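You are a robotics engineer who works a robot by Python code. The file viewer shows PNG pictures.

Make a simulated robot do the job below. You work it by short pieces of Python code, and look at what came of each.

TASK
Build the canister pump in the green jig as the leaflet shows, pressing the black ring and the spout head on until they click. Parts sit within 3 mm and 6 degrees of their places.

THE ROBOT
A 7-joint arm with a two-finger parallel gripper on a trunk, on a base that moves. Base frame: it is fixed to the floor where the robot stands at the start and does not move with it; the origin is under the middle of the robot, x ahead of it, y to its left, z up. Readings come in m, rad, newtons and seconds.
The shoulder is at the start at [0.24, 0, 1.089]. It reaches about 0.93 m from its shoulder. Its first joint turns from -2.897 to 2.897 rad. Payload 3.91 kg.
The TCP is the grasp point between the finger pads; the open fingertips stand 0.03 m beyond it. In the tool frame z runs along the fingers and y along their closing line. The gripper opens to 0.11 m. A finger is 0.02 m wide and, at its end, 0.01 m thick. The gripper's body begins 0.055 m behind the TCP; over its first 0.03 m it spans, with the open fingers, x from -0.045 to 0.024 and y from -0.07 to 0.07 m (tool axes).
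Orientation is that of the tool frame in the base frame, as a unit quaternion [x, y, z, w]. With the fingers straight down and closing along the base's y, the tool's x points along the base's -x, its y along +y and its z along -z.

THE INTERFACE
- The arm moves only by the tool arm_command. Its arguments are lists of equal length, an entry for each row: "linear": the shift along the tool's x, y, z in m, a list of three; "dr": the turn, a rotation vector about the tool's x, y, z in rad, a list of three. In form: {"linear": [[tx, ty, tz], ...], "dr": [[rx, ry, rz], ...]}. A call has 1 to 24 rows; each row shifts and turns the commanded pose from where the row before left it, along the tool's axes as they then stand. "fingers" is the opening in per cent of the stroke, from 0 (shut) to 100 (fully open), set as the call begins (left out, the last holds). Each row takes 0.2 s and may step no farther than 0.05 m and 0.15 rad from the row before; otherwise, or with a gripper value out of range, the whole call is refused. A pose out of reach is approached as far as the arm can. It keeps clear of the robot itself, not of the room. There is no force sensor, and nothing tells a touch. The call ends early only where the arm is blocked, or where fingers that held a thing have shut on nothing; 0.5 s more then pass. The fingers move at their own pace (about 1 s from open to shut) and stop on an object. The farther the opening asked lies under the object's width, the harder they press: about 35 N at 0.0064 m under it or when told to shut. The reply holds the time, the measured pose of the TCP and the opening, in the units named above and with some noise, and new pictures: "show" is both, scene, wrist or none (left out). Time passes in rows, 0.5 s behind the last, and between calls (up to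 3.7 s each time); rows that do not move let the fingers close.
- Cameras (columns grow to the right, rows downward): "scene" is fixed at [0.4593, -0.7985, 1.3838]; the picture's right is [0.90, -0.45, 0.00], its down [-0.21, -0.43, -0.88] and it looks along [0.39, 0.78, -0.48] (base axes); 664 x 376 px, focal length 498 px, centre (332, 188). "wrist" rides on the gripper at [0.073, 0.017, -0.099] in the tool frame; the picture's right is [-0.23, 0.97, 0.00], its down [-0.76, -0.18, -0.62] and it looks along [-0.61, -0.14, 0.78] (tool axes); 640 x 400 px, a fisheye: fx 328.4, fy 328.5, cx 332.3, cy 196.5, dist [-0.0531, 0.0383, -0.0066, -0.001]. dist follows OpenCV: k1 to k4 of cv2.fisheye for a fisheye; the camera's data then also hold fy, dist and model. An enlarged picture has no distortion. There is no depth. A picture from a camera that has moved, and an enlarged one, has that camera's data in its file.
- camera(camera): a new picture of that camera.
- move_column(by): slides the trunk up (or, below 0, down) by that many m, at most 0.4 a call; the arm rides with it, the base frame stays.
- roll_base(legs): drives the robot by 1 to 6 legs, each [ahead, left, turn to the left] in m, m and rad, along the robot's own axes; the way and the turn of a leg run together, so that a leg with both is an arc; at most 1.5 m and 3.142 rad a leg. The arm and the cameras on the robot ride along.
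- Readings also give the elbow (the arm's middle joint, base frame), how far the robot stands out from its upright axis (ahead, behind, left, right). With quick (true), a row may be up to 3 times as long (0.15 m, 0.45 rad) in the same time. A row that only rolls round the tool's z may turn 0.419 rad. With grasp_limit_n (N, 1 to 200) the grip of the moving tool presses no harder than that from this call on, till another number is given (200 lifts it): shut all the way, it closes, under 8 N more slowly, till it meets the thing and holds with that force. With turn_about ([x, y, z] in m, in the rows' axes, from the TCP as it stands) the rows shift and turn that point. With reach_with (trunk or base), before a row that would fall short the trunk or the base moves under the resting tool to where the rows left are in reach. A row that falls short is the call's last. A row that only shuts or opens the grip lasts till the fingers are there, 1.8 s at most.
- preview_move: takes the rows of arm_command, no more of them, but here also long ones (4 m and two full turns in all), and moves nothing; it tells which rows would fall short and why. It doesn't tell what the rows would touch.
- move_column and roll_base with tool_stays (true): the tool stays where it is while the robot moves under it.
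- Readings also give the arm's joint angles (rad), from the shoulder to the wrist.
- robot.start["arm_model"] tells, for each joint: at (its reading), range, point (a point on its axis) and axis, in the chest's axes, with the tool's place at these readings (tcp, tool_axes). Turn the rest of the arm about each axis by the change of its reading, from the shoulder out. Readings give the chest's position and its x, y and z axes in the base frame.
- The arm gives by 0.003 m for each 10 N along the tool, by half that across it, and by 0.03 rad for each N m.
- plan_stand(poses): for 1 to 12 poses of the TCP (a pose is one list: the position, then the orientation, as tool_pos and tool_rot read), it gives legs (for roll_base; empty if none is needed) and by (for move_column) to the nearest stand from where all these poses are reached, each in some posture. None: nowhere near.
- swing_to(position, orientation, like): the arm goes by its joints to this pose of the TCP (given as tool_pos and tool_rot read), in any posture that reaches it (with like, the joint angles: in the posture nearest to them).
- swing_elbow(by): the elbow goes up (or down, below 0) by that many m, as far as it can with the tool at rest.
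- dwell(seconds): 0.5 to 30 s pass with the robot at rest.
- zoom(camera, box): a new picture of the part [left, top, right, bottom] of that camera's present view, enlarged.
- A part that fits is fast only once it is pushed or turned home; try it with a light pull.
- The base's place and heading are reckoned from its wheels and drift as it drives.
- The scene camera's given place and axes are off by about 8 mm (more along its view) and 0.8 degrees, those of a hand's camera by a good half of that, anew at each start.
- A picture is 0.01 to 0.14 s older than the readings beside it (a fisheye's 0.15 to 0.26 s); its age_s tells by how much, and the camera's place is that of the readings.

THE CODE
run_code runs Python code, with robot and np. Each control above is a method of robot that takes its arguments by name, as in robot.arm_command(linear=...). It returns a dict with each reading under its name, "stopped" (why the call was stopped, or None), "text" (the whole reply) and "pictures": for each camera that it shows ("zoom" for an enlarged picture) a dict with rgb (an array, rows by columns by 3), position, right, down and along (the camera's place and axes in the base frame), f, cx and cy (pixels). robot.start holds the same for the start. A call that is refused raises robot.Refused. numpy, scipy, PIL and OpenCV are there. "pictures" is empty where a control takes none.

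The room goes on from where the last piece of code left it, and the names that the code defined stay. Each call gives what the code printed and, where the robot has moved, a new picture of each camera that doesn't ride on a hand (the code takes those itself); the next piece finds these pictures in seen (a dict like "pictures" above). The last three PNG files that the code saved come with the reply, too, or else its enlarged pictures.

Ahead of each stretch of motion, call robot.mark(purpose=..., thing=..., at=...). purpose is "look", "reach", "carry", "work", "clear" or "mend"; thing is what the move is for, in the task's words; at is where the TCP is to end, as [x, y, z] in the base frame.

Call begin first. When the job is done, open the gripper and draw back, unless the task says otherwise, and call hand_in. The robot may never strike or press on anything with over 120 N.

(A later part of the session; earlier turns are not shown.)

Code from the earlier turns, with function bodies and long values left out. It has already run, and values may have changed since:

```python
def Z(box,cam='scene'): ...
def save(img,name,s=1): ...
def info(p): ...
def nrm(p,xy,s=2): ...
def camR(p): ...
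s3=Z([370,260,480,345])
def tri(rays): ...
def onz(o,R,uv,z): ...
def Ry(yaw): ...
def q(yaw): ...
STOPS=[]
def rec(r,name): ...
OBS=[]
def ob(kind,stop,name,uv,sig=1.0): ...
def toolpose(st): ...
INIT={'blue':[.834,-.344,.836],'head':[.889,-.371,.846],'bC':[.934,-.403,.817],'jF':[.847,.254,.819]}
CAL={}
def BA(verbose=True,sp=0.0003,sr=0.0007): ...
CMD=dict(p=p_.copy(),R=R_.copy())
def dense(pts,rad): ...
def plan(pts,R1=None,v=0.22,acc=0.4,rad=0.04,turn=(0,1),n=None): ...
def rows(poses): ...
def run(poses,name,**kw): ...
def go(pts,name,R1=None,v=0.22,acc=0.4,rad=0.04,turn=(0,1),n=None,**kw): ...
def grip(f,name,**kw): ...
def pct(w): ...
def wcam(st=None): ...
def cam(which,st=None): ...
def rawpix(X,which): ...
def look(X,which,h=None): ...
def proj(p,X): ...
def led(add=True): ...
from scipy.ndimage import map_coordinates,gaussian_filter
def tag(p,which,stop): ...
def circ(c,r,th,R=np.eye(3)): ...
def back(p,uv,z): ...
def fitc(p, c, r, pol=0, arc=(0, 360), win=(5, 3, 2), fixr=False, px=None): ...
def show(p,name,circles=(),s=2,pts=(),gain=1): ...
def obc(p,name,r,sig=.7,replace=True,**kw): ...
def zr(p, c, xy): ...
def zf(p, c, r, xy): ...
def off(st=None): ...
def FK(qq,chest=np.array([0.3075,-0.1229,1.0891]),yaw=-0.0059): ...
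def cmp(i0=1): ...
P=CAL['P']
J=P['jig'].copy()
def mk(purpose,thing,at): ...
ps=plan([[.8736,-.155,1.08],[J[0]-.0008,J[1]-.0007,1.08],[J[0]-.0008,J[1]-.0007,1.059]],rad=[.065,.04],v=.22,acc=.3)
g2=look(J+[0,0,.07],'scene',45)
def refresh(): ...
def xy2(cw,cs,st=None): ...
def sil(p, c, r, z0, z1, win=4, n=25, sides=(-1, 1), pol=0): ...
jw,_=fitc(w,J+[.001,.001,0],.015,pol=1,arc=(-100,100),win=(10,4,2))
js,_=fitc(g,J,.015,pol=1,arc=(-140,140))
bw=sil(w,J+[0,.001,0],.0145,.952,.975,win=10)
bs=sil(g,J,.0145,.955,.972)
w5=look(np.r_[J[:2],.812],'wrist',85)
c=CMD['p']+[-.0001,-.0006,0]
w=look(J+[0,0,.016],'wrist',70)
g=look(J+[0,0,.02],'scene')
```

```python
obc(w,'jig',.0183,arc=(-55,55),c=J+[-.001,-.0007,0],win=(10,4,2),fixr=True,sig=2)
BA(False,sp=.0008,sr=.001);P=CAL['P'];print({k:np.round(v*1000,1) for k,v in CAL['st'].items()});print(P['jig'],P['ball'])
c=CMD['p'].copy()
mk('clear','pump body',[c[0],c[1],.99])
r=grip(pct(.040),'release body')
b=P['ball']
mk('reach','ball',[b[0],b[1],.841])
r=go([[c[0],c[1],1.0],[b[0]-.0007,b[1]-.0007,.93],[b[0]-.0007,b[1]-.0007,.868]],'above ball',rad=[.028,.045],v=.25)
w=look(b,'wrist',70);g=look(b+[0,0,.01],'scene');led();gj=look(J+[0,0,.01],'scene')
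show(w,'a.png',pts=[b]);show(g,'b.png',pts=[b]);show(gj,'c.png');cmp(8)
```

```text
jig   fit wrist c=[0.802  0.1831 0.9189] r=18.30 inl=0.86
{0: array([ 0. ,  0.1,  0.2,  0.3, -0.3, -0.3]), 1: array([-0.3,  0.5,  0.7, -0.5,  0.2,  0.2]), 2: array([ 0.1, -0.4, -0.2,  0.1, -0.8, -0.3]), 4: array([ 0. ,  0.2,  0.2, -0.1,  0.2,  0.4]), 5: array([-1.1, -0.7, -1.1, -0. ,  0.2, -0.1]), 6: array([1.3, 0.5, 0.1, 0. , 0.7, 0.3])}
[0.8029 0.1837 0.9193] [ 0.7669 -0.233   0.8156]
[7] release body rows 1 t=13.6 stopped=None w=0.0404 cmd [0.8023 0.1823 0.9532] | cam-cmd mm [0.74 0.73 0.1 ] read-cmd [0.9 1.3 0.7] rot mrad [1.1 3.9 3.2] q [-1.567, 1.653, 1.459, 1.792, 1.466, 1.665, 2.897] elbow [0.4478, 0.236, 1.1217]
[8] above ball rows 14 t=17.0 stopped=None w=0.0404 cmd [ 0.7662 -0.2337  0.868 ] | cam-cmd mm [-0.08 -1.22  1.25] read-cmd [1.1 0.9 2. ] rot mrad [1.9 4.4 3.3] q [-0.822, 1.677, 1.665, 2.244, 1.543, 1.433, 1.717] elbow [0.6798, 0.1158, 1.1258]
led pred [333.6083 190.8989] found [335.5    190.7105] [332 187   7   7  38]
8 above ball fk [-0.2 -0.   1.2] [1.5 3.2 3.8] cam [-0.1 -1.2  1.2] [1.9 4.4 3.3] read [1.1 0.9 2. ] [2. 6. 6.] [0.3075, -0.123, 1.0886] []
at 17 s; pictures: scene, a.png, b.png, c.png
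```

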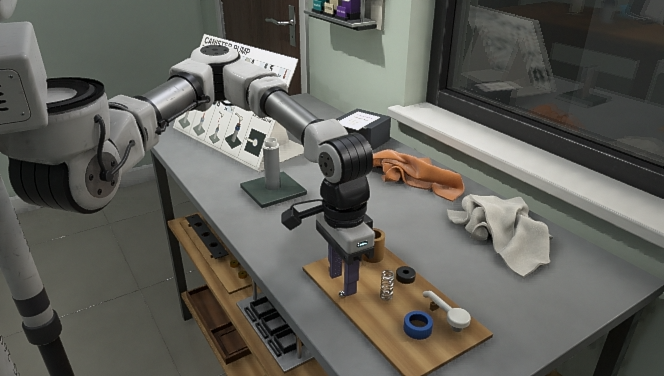

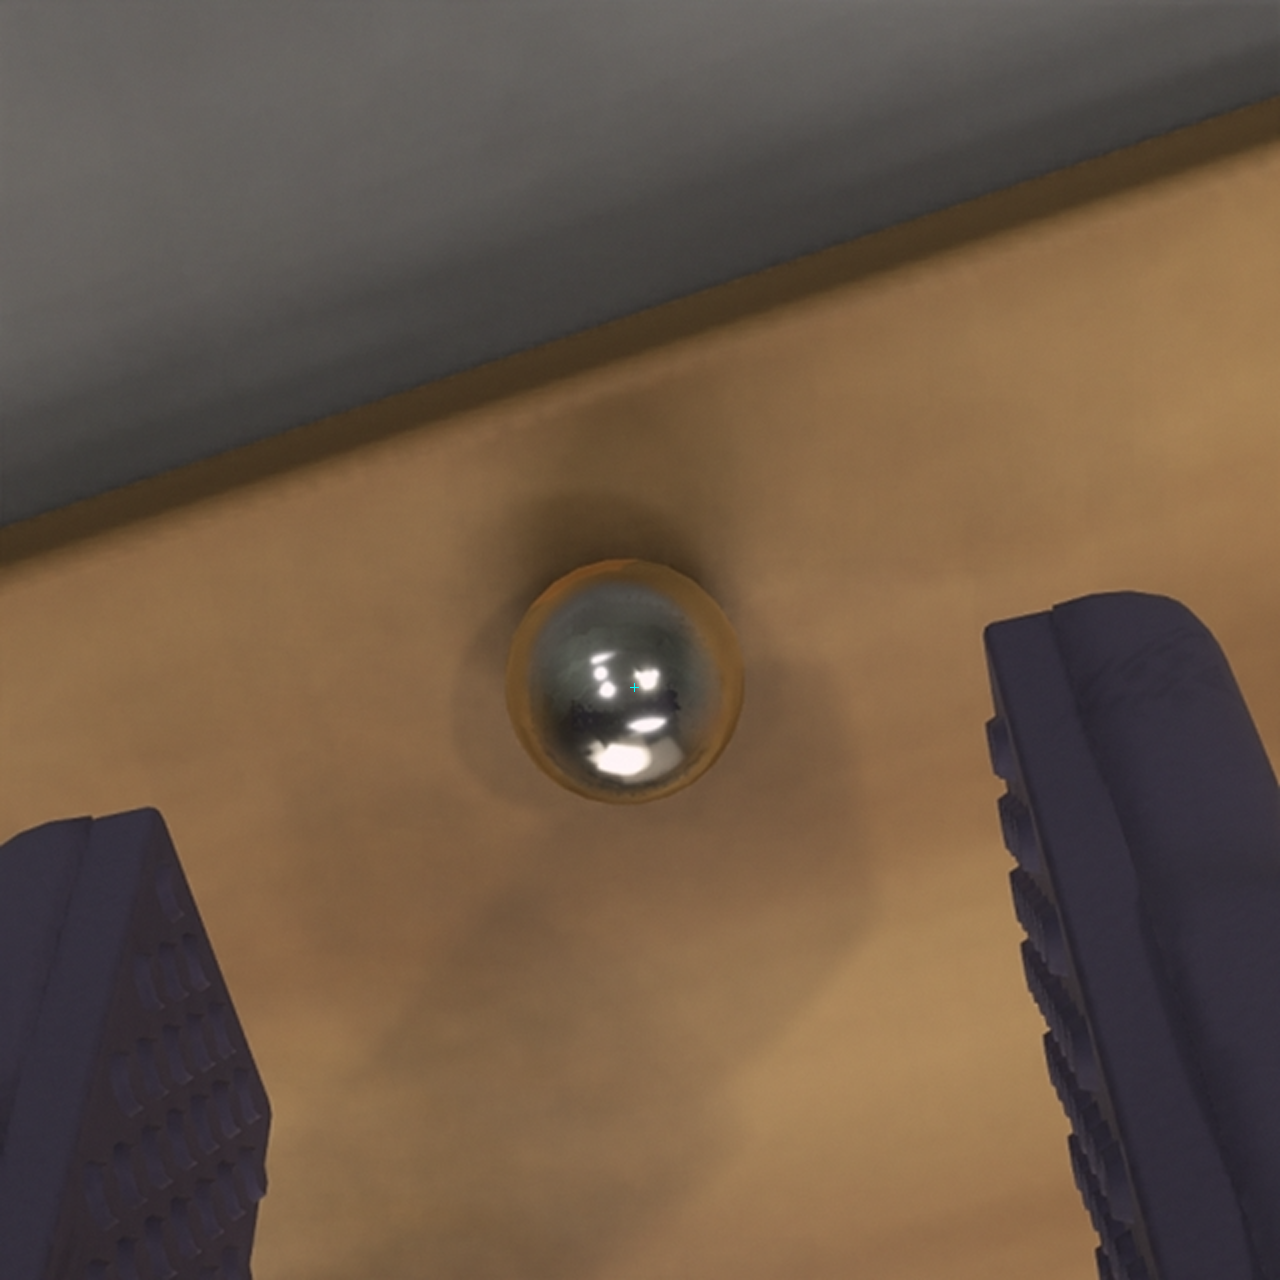

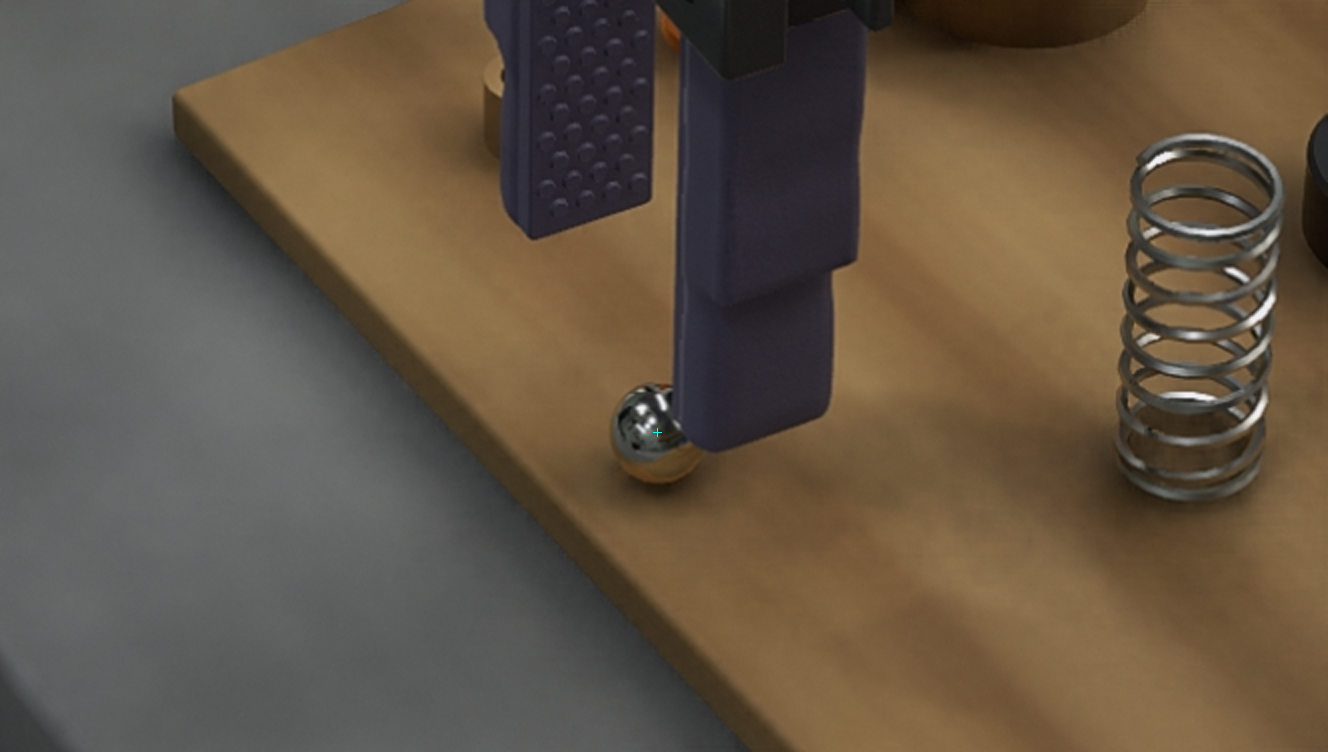

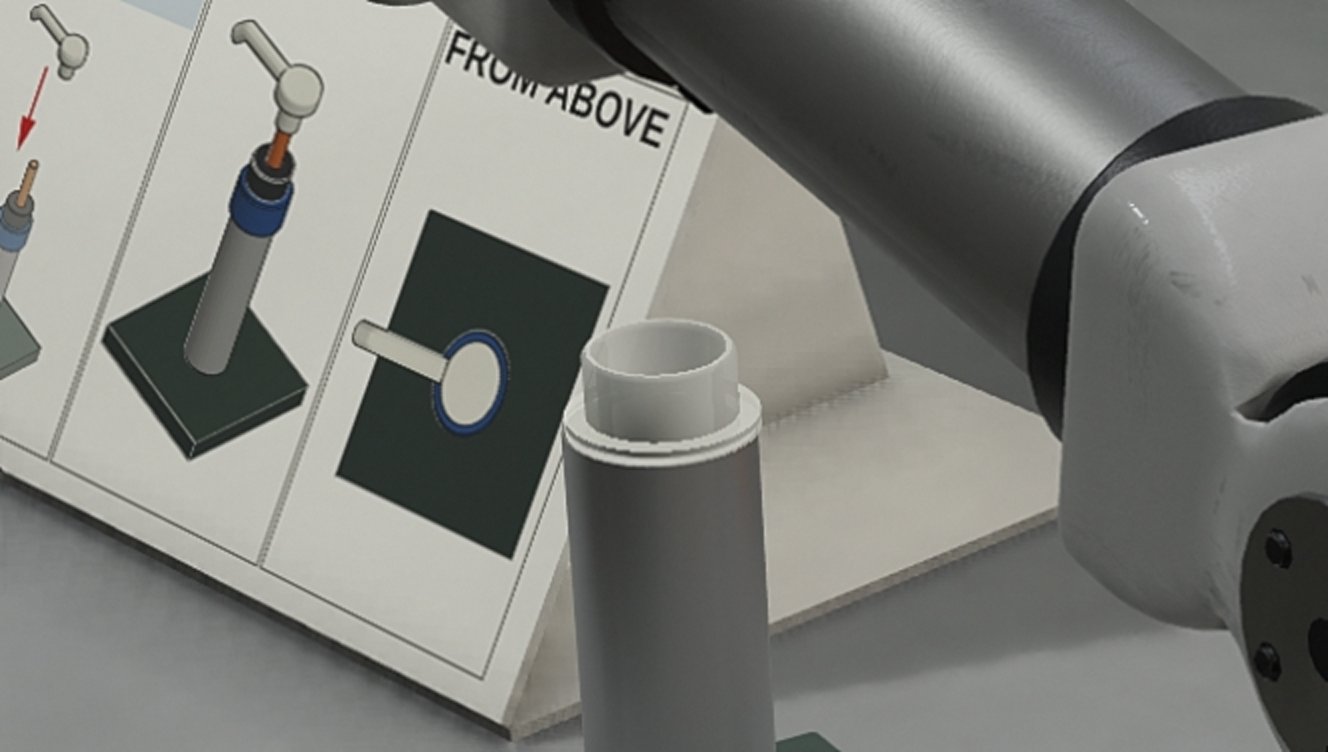

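```python
ob('W',8,'ball',nrm(w,(625,681)),1);ob('ST',8,'pad++',nrm(g,(532,240)),1.5);ob('ST',8,'pad-+',nrm(g,(652,202)),1.5)
ob('WT',8,'pad++',nrm(w,(982,626)),2);ob('WT',8,'pad+-',nrm(w,(158,805)),2);ob('WT',8,'pad--',nrm(w,(273,1108)),2)
BA(False,sp=.0008,sr=.001);P=CAL['P'];b=P['ball']
def true(i=-1):
    i=i%len(STOPS);return toolpose(STOPS[i])[0]+CAL['st'].get(i,np.zeros(6))[:3]
print('ball',b,'true',true(),'board',P['bA'][2])
m,_=fitc(gj,P['jig']+[0,0,.0165],.0126,px=(660,349),pol=1);print(zr(gj,P['jig'],proj(gj,m)*2))
d=np.r_[b[:2],b[2]-.005+.03]-true();print(d)
assert np.abs(d[:2]).max()<.003
r=go([CMD['p']+d],'at ball',acc=.15,fingers=pct(.028))
w=look(b,'wrist',55);g=look(b+[0,0,.01],'scene');led()
show(w,'a.png',pts=[b,toolpose(STOPS[-1])[0]-[0,0,.025]]);show(g,'b.png',pts=[b])
```

```text
ball [ 0.7668 -0.2331  0.8156] true [ 0.7666 -0.2347  0.8691] board 0.8075785816289004
   fit scene c=[0.8029 0.1821 0.9357] r=12.62 inl=0.99
(np.float64(0.935), 0.6)
[ 0.0002  0.0015 -0.0285]
[9] at ball rows 5 t=18.3 stopped=None w=0.0286 cmd [ 0.7664 -0.2321  0.8395] | cam-cmd mm [ 1.31 -0.83  2.07] read-cmd [0.7 1.4 1.1] rot mrad [-0.6  3.3  4. ] q [-0.819, 1.646, 1.733, 2.238, 1.609, 1.398, 1.714] elbow [0.6804, 0.1138, 1.11]
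led pred [332.6153 190.5585] found [328.8158 191.5789] [325 188   7   7  38]
at 18 s; pictures: scene, a.png, b.png
```

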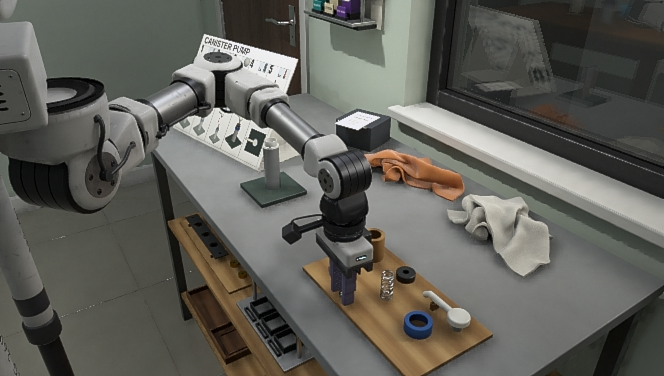

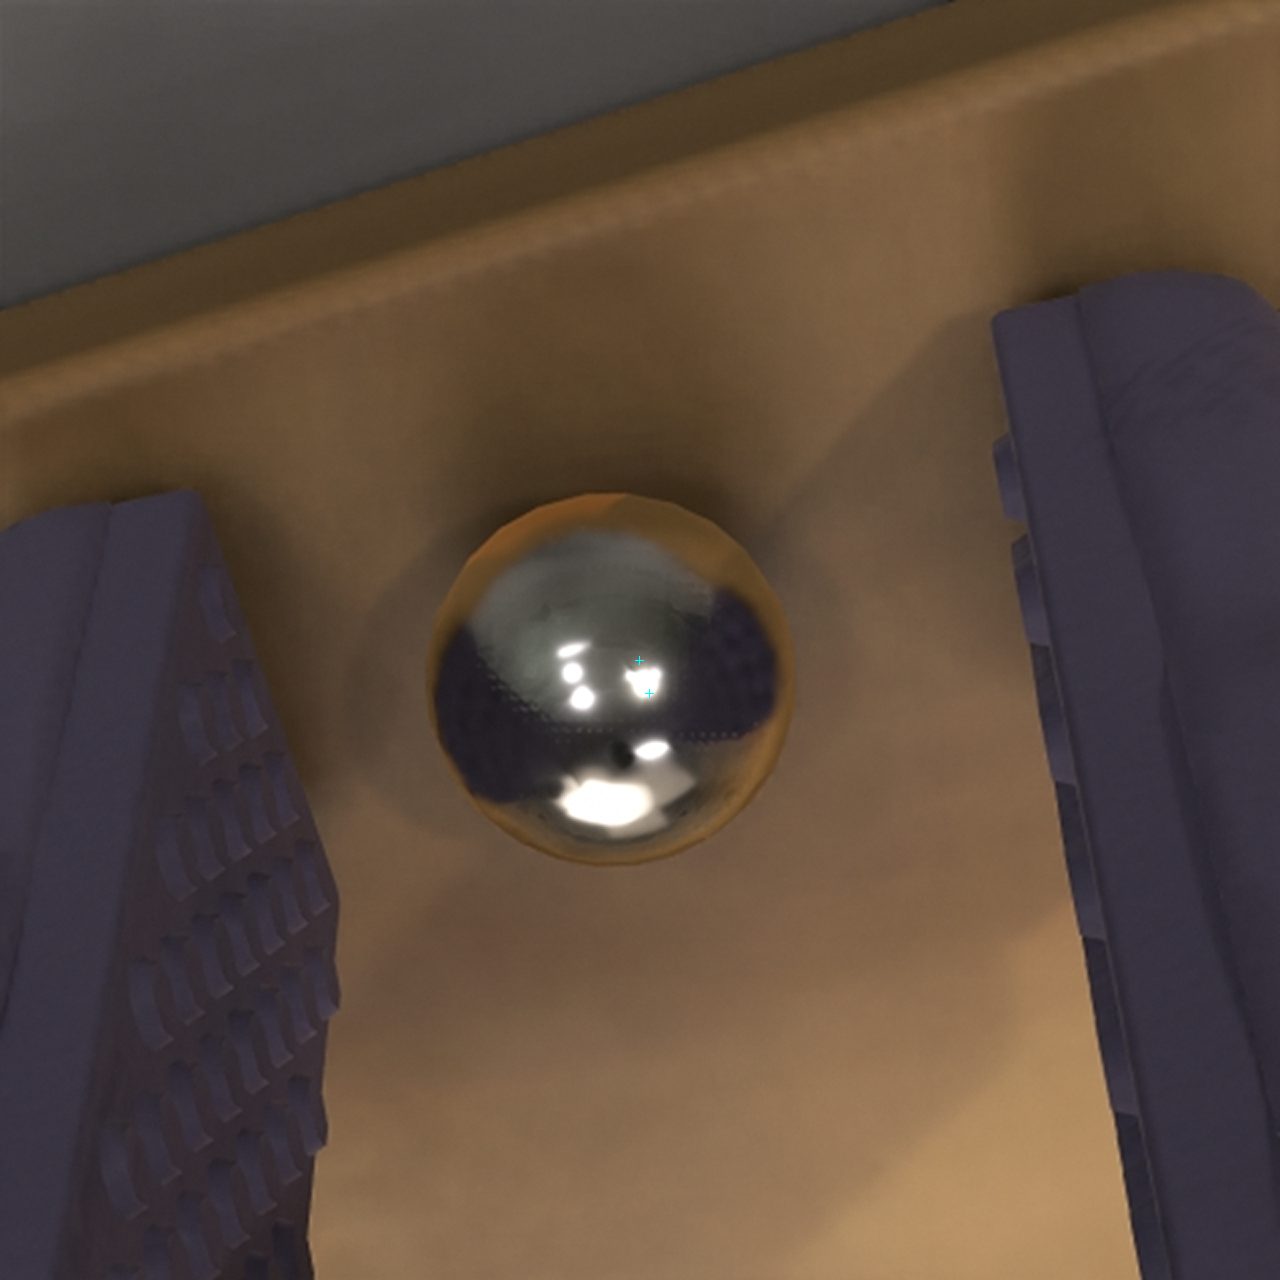

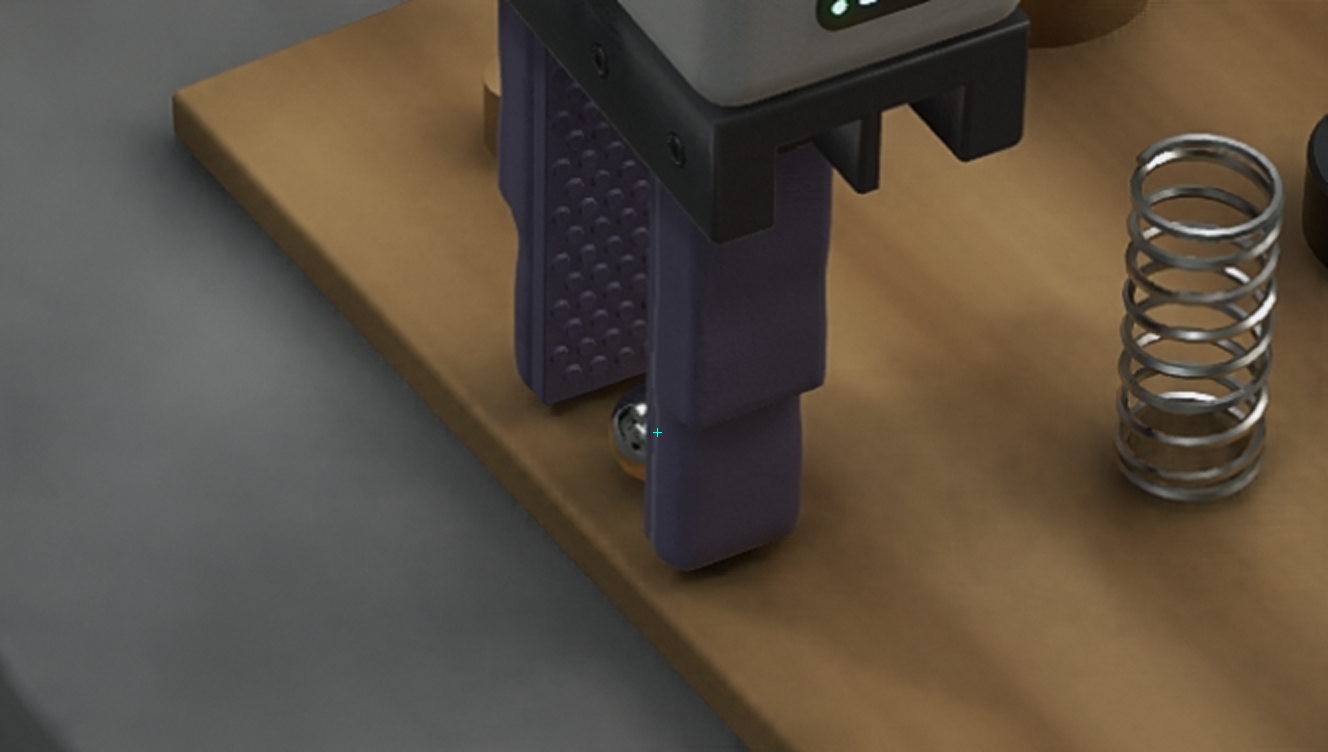

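```python
ob('W',9,'ball',nrm(w,(611,680)),1)
r=grip(0,'grip ball',grasp_limit_n=7)
w=look(b,'wrist',55);show(w,'a.png')
JC=np.array([.8023,.1826]);MOUTH=np.r_[P['jig'][:2],.935]
if .0105<r['gripper_width']<.0148:
    c=CMD['p'].copy();mk('carry','ball',[*MOUTH[:2],.968])
    r=go([[c[0],c[1],.93],[JC[0],JC[1]-.08,1.0],[*JC,1.0],[*JC,.967]],'ball above mouth',rad=[.06,.1,.025],v=.22,acc=.25)
    w=look(MOUTH,'wrist',60);g=look(MOUTH,'scene');led()
    show(w,'b.png',[(MOUTH,.0126)]);show(g,'c.png',[(MOUTH,.0126)])
```

```text
[10] grip ball rows 1 t=20.1 stopped=None w=0.0127 cmd [ 0.7664 -0.2321  0.8395] | cam-cmd mm [ 1.3  -0.82  2.07] read-cmd [0.7 1.4 1.1] rot mrad [-0.6  3.4  4.1] q [-0.817, 1.646, 1.733, 2.239, 1.609, 1.398, 1.714] elbow [0.6804, 0.1138, 1.11]
[11] ball above mouth rows 17 t=23.9 stopped=None w=0.0127 cmd [0.8023 0.1826 0.967 ] | cam-cmd mm [0.06 0.72 0.09] read-cmd [0.9 1.4 0.8] rot mrad [1.3 3.9 2.7] q [-1.564, 1.67, 1.436, 1.784, 1.445, 1.684, 2.899] elbow [0.4499, 0.2305, 1.13]
led pred [331.8392 185.1965] found [332.5833 183.5833] [330 181   5   5  24]
at 24 s; pictures: scene, a.png, b.png, c.png
```

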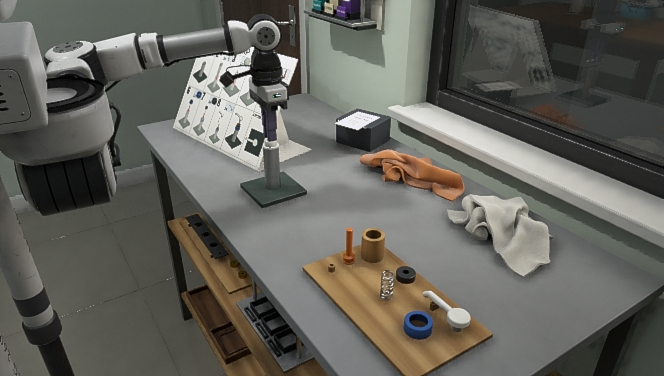

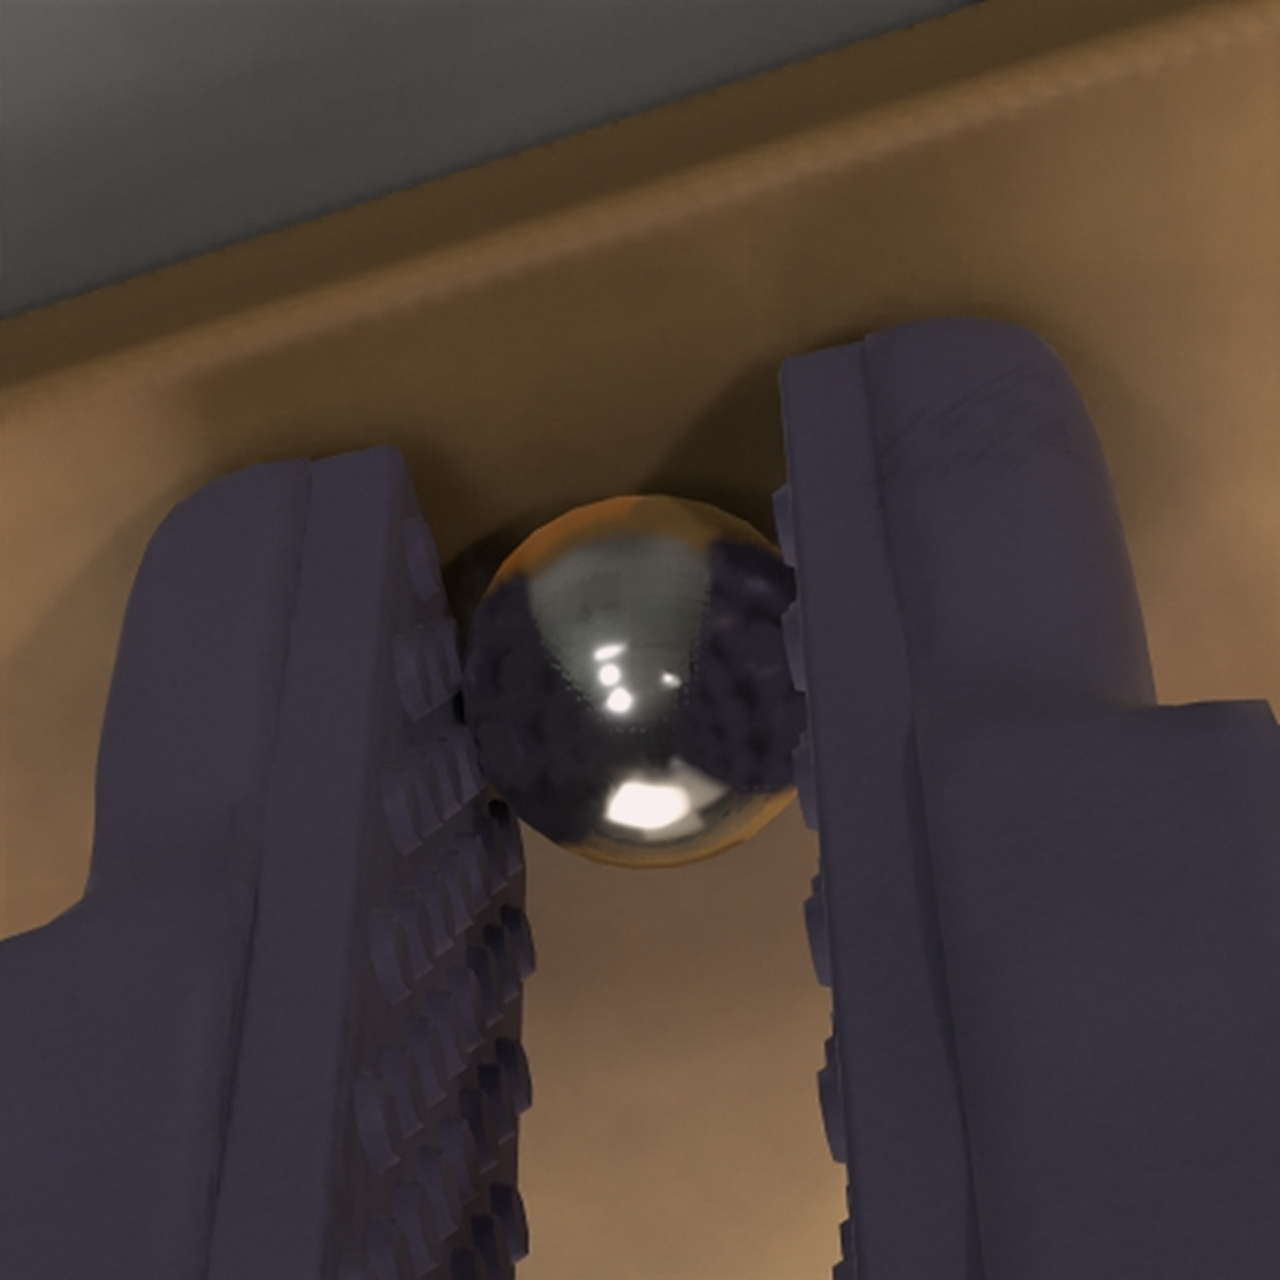

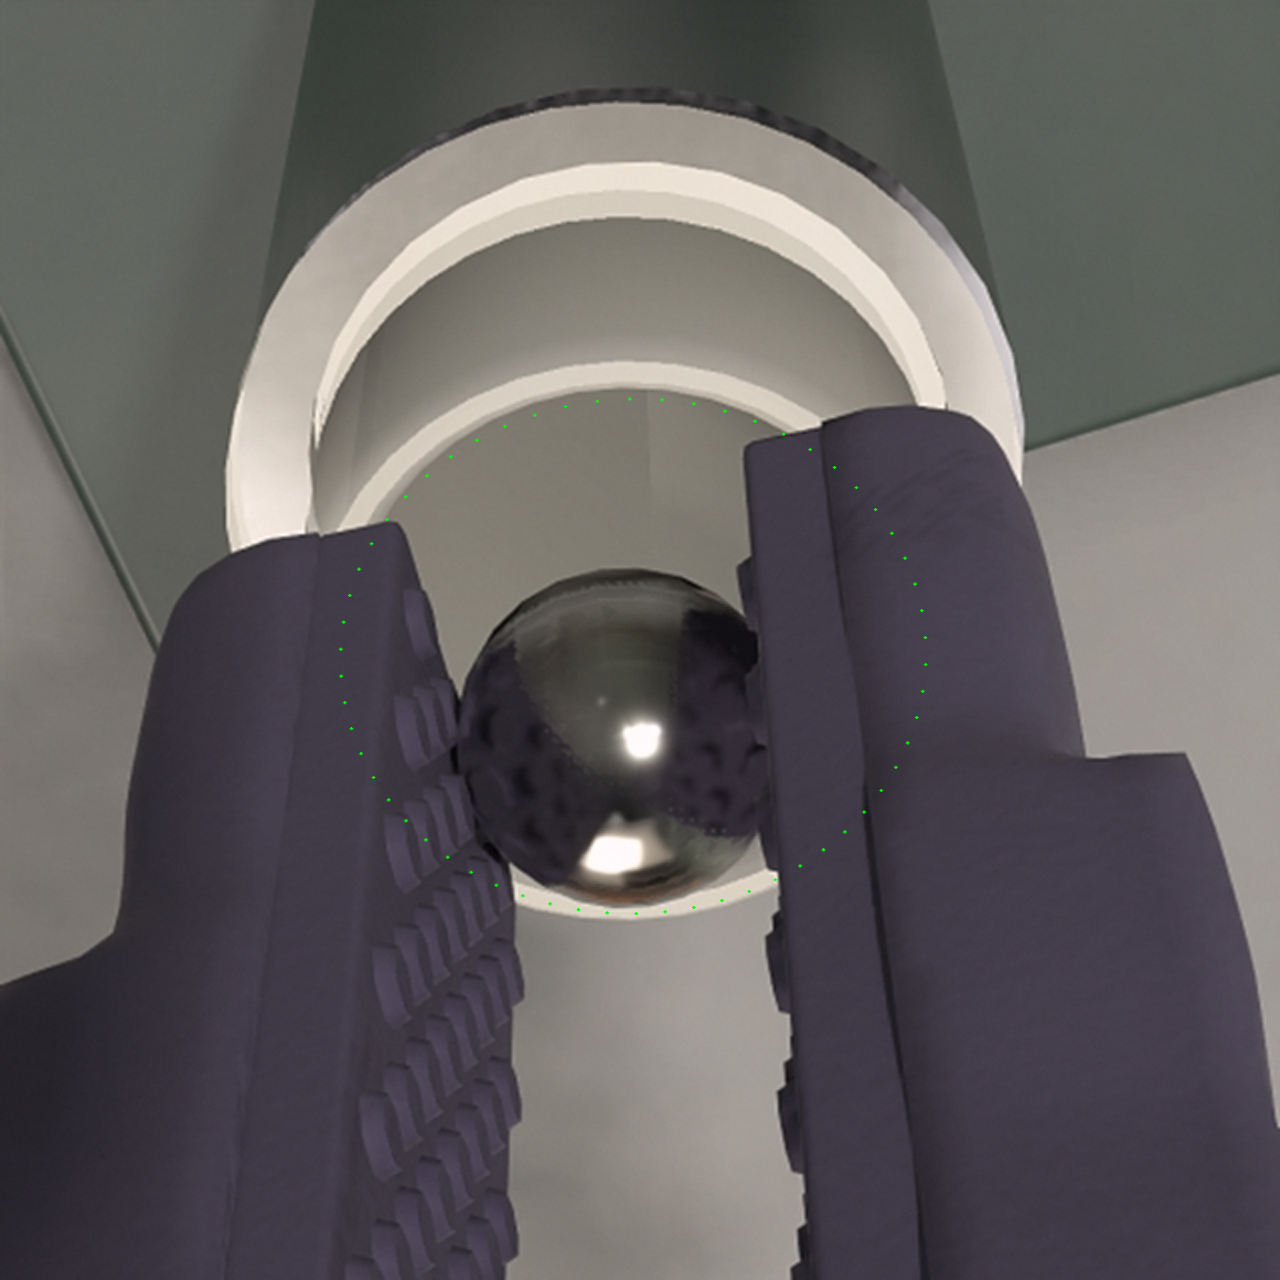

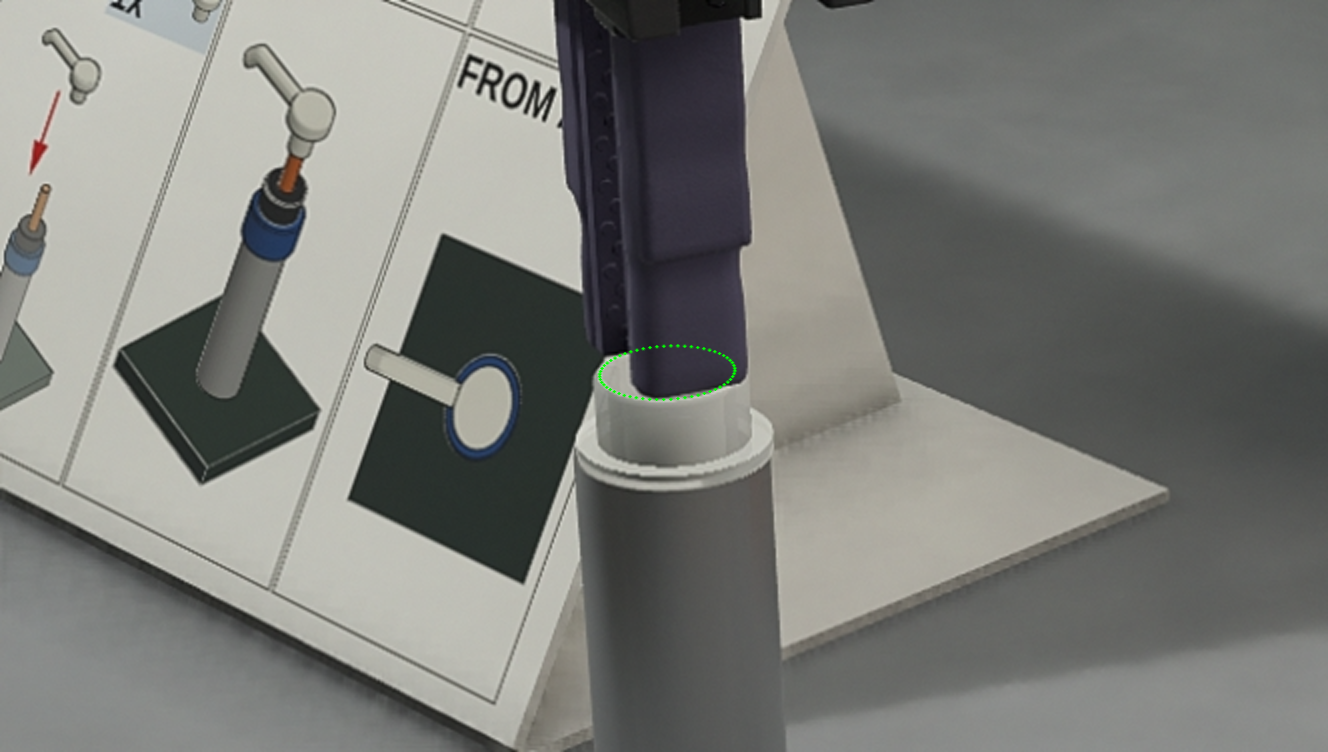

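```python
c=CMD['p'].copy();mk('clear','ball',[c[0],c[1],.985])
r=grip(pct(.036),'release ball')
w=look(MOUTH,'wrist',60);g=look(MOUTH,'scene');led()
mw,_=fitc(w,MOUTH,.0126,pol=1,arc=[(-45,45),(135,225)],win=(10,4,2),fixr=True);show(w,'a.png',s=1)
INIT['mouth']=MOUTH.copy();ob('W',w['stop'],'mouth',nrm(w,proj(w,mw),1),1);ob('S',None,'mouth',nrm(gj,proj(gj,m),1),1)
s=P['spring'];mk('reach','spring',[s[0],s[1],.874])
r=go([[c[0],c[1],.99],[s[0],s[1]-.0003,.96],[s[0],s[1]-.0003,.899]],'above spring',rad=[.02,.045],v=.25)
w=look(s-[0,0,.015],'wrist',70);g=look(s,'scene');led()
show(w,'b.png',[(s,.0106),(np.r_[s[:2],.809],.0106)]);show(g,'c.png',[(s,.0106),(np.r_[s[:2],.809],.0106)])
```

```text
[12] release ball rows 1 t=24.7 stopped=None w=0.0357 cmd [0.8023 0.1826 0.967 ] | cam-cmd mm [0.16 0.71 0.1 ] read-cmd [1.  1.4 0.7] rot mrad [1.2 3.8 2.6] q [-1.564, 1.67, 1.436, 1.784, 1.445, 1.684, 2.899] elbow [0.4499, 0.2305, 1.13]
led pred [332.1066 185.1367] found [333.5 184. ] [331 181   5   6  26]
   fit wrist c=[0.8029 0.1834 0.935 ] r=12.60 inl=0.75
[13] above spring rows 14 t=28.4 stopped=None w=0.0357 cmd [ 0.835  -0.2651  0.899 ] | cam-cmd mm [2.29 0.18 0.92] read-cmd [ 2.8 -0.5  0.1] rot mrad [2.3 3.3 3.8] q [-0.679, 1.703, 1.614, 1.986, 1.464, 1.48, 1.833] elbow [0.7104, 0.0729, 1.1339]
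led pred [329.2072 187.6152] found [331.4487 193.0897] [328 189   7   8  39]
at 28 s; pictures: scene, a.png, b.png, c.png
```

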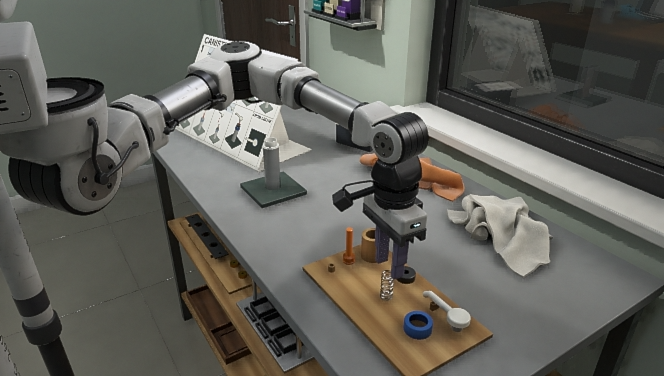

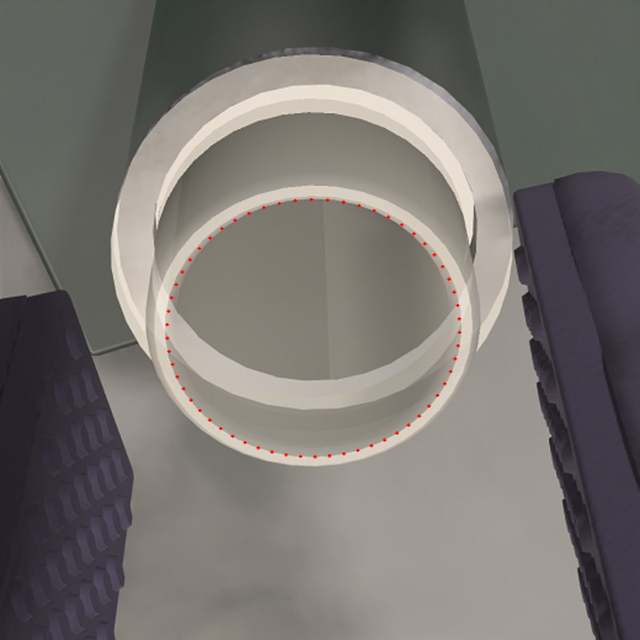

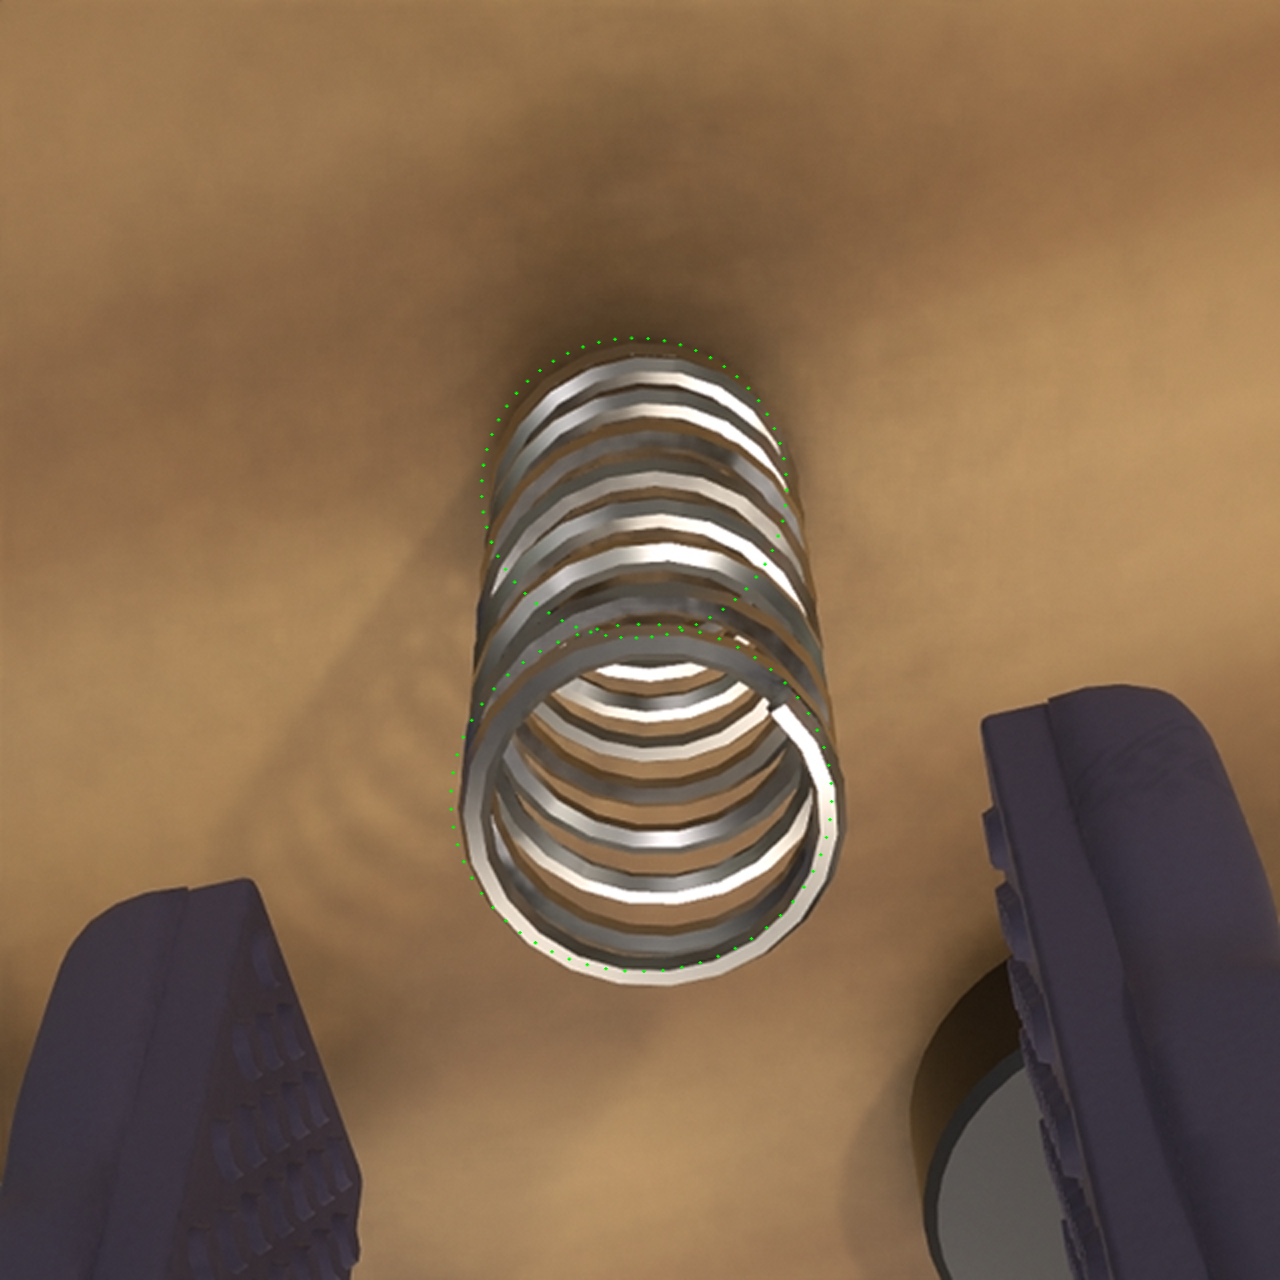

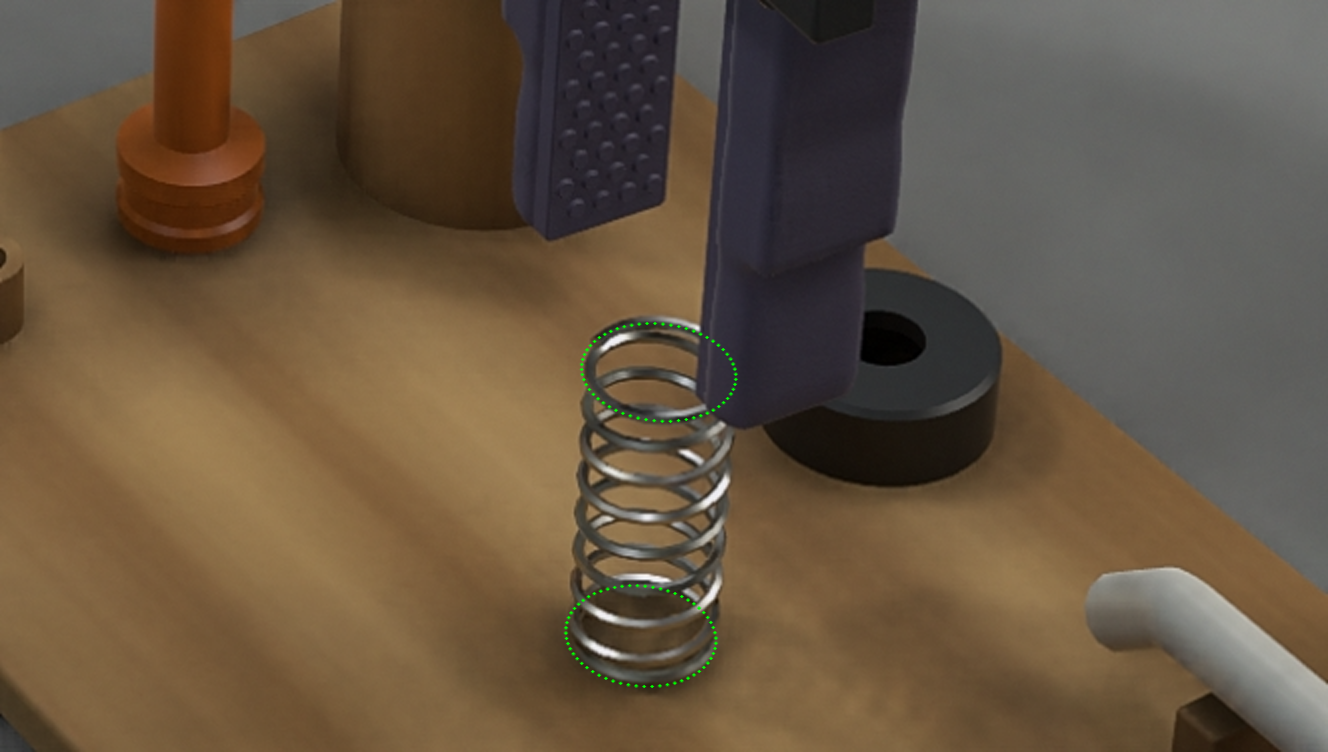

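```python
i=len(STOPS)-1
ob('ST',i,'pad++',nrm(g,(548,241)),1.5);ob('ST',i,'pad-+',nrm(g,(665,202)),1.5)
obc(look(P['black'],'wrist'),'black',.0064,win=(10,4,2),sig=30);OBS.pop()
obc(look(P['blue'],'wrist'),'blue',.0151,pol=1,win=(12,4,2))
sw=sil(w,s+[.0005,.0005,0],.0107,.815,.855,win=8);ss=sil(s3,s,.0107,.812,.855,win=3,n=80)
BA(False,sp=.0008,sr=.001);P=CAL['P']
e=CAL['st'][i][:3];print('st',CAL['st'][i]*1000)
def xy2c(cw,cs,i=-1):
    i=i%len(STOPS);e=CAL['st'].get(i,np.zeros(6))[:2];return xy2(cw,np.array(cs)[:2]-e,STOPS[i])+e
sxy=xy2c(sw,ss);d=np.r_[sxy,.874]-true();print(sxy,P['spring'],d)
assert np.abs(d[:2]).max()<.004 and np.linalg.norm(sxy-P['spring'][:2])<.0012
r=go([CMD['p']+d],'at spring',acc=.15)
w=look(s,'wrist',60);sw=sil(w,np.r_[sxy,0],.0107,.815,.84,win=14);print('rel',(sw-toolpose(STOPS[-1])[0][:2])*1000);show(w,'a.png',s=1)
if abs((sw-toolpose(STOPS[-1])[0][:2])[1])<.0016:
    r=grip(0,'grip spring',grasp_limit_n=7)
    w=look(s,'wrist',60);g=look(s,'scene');show(w,'b.png',s=1);show(g,'c.png')
```

```text
black   fit wrist c=[ 0.8934 -0.2379  0.8218] r=6.55 inl=0.25
blue   fit wrist c=[ 0.8389 -0.3517  0.8267] r=15.18 inl=0.98
   sil wrist c=[ 0.8356 -0.2642] r=10.69
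   sil edge at window end
   sil scene c=[ 0.8348 -0.2646] r=9.78
st [ 0.0538 -0.8651 -0.6267  0.2943 -0.1442  0.1333]
[ 0.8346 -0.2649] [ 0.8351 -0.2648  0.8565] [-0.0028  0.0009 -0.0253]
[14] at spring rows 5 t=29.8 stopped=None w=0.0357 cmd [ 0.8323 -0.2642  0.8737] | cam-cmd mm [ 0.69 -0.76  0.79] read-cmd [ 1.  -0.8  0.3] rot mrad [-0.   2.8  1.7] q [-0.679, 1.674, 1.663, 2.0, 1.511, 1.447, 1.819] elbow [0.7089, 0.0742, 1.1234]
   sil wrist c=[ 0.8346 -0.2649] r=10.55
rel [1.6549 0.0474]
[15] grip spring rows 1 t=31.4 stopped=None w=0.0204 cmd [ 0.8323 -0.2642  0.8737] | cam-cmd mm [-0.36 -1.04  0.34] read-cmd [ 0.9 -0.9  0.4] rot mrad [-1.5  2.4  2.7] q [-0.681, 1.674, 1.662, 2.002, 1.513, 1.445, 1.819] elbow [0.709, 0.0747, 1.1207]
at 31 s; pictures: scene, a.png, b.png, c.png
```

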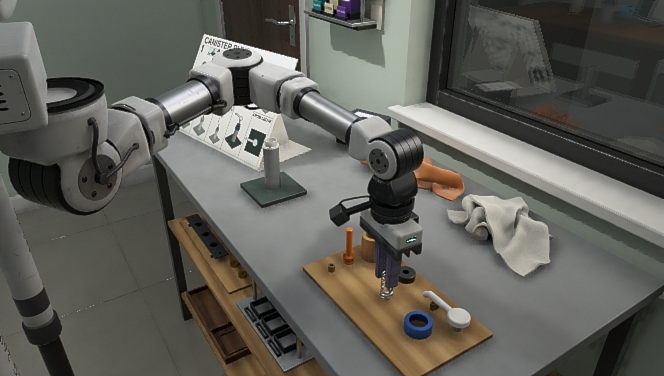

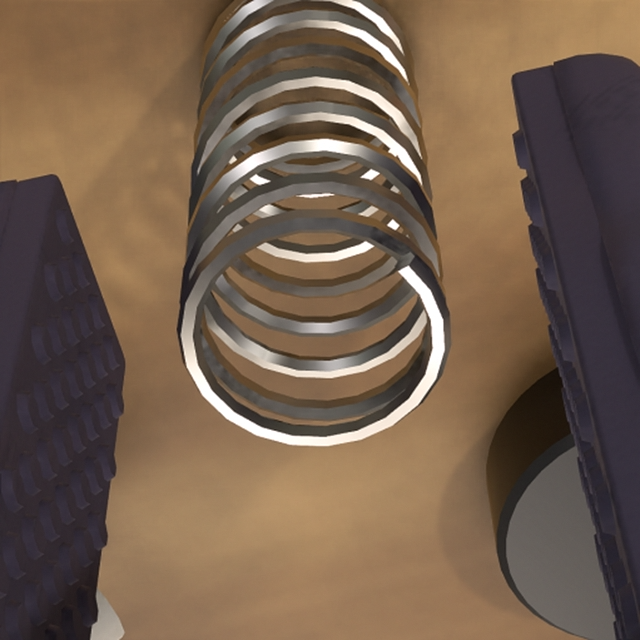

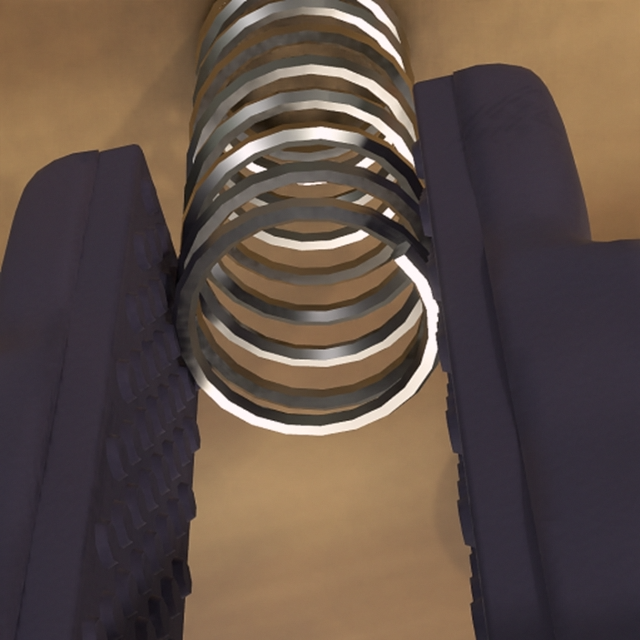

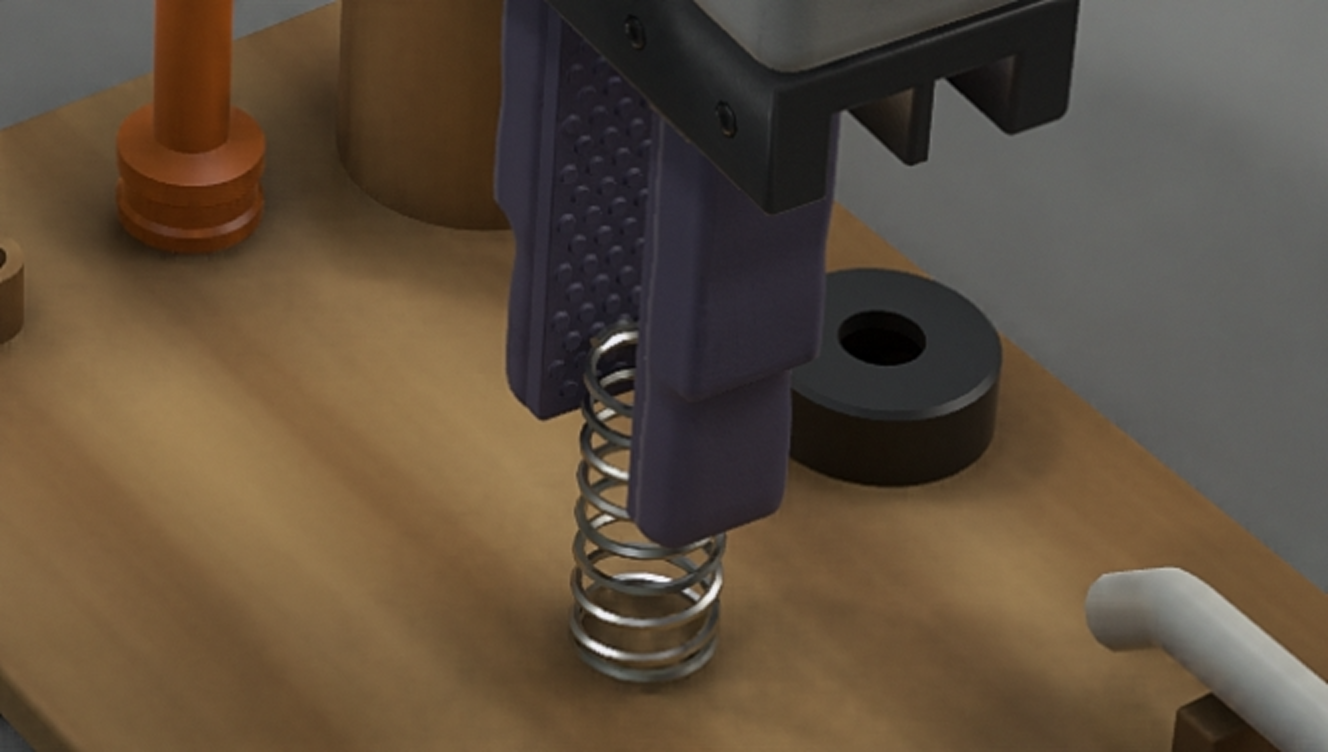

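```python
def gos(pts,name,R1=None,v=.22,acc=.3,rad=.04,turn=(0,1),tail=1,**kw):
    ps=plan(pts,R1,v,acc,rad,turn);return run(ps+[ps[-1]]*tail,name,**kw)
MOUTH=P['mouth'].copy();print(MOUTH,P['jig'])
c=CMD['p'].copy();t=JC+[-.002,0];mk('carry','spring',[t[0],t[1],.968])
r=gos([[c[0],c[1],1.0],[*t,1.035],[*t,1.006]],'spring above mouth',rad=[.08,.025])
w=look(MOUTH+[0,0,.01],'wrist',55);g=look(MOUTH+[0,0,.01],'scene');led()
mw,_=fitc(w,MOUTH,.0126,pol=1,arc=(-70,70),win=(12,4,2),fixr=True)
sw=sil(w,MOUTH,.0107,.945,.96,win=25)
show(w,'a.png',pts=w['pts']);show(g,'b.png',[(MOUTH,.0126),(MOUTH+[0,0,.007],.0107)])
```

```text
[0.8033 0.1832 0.9351] [0.8027 0.1835 0.9191]
[16] spring above mouth rows 18 t=35.1 stopped=None w=0.0204 cmd [0.8003 0.1826 1.006 ] | cam-cmd mm [1.36 0.59 0.52] read-cmd [ 1.   0.9 -0.4] rot mrad [-2.4  3.   3.1] q [-1.562, 1.724, 1.388, 1.759, 1.382, 1.721, 2.906] elbow [0.4482, 0.2314, 1.1498]
led pred [329.0595 185.8615] found [331.7222 184.7963] [329 182   6   6  27]
   fit wrist c=[0.8027 0.184  0.9351] r=12.60 inl=0.24
   sil wrist c=[0.8033 0.1831] r=10.35
at 35 s; pictures: scene, a.png, b.png
```

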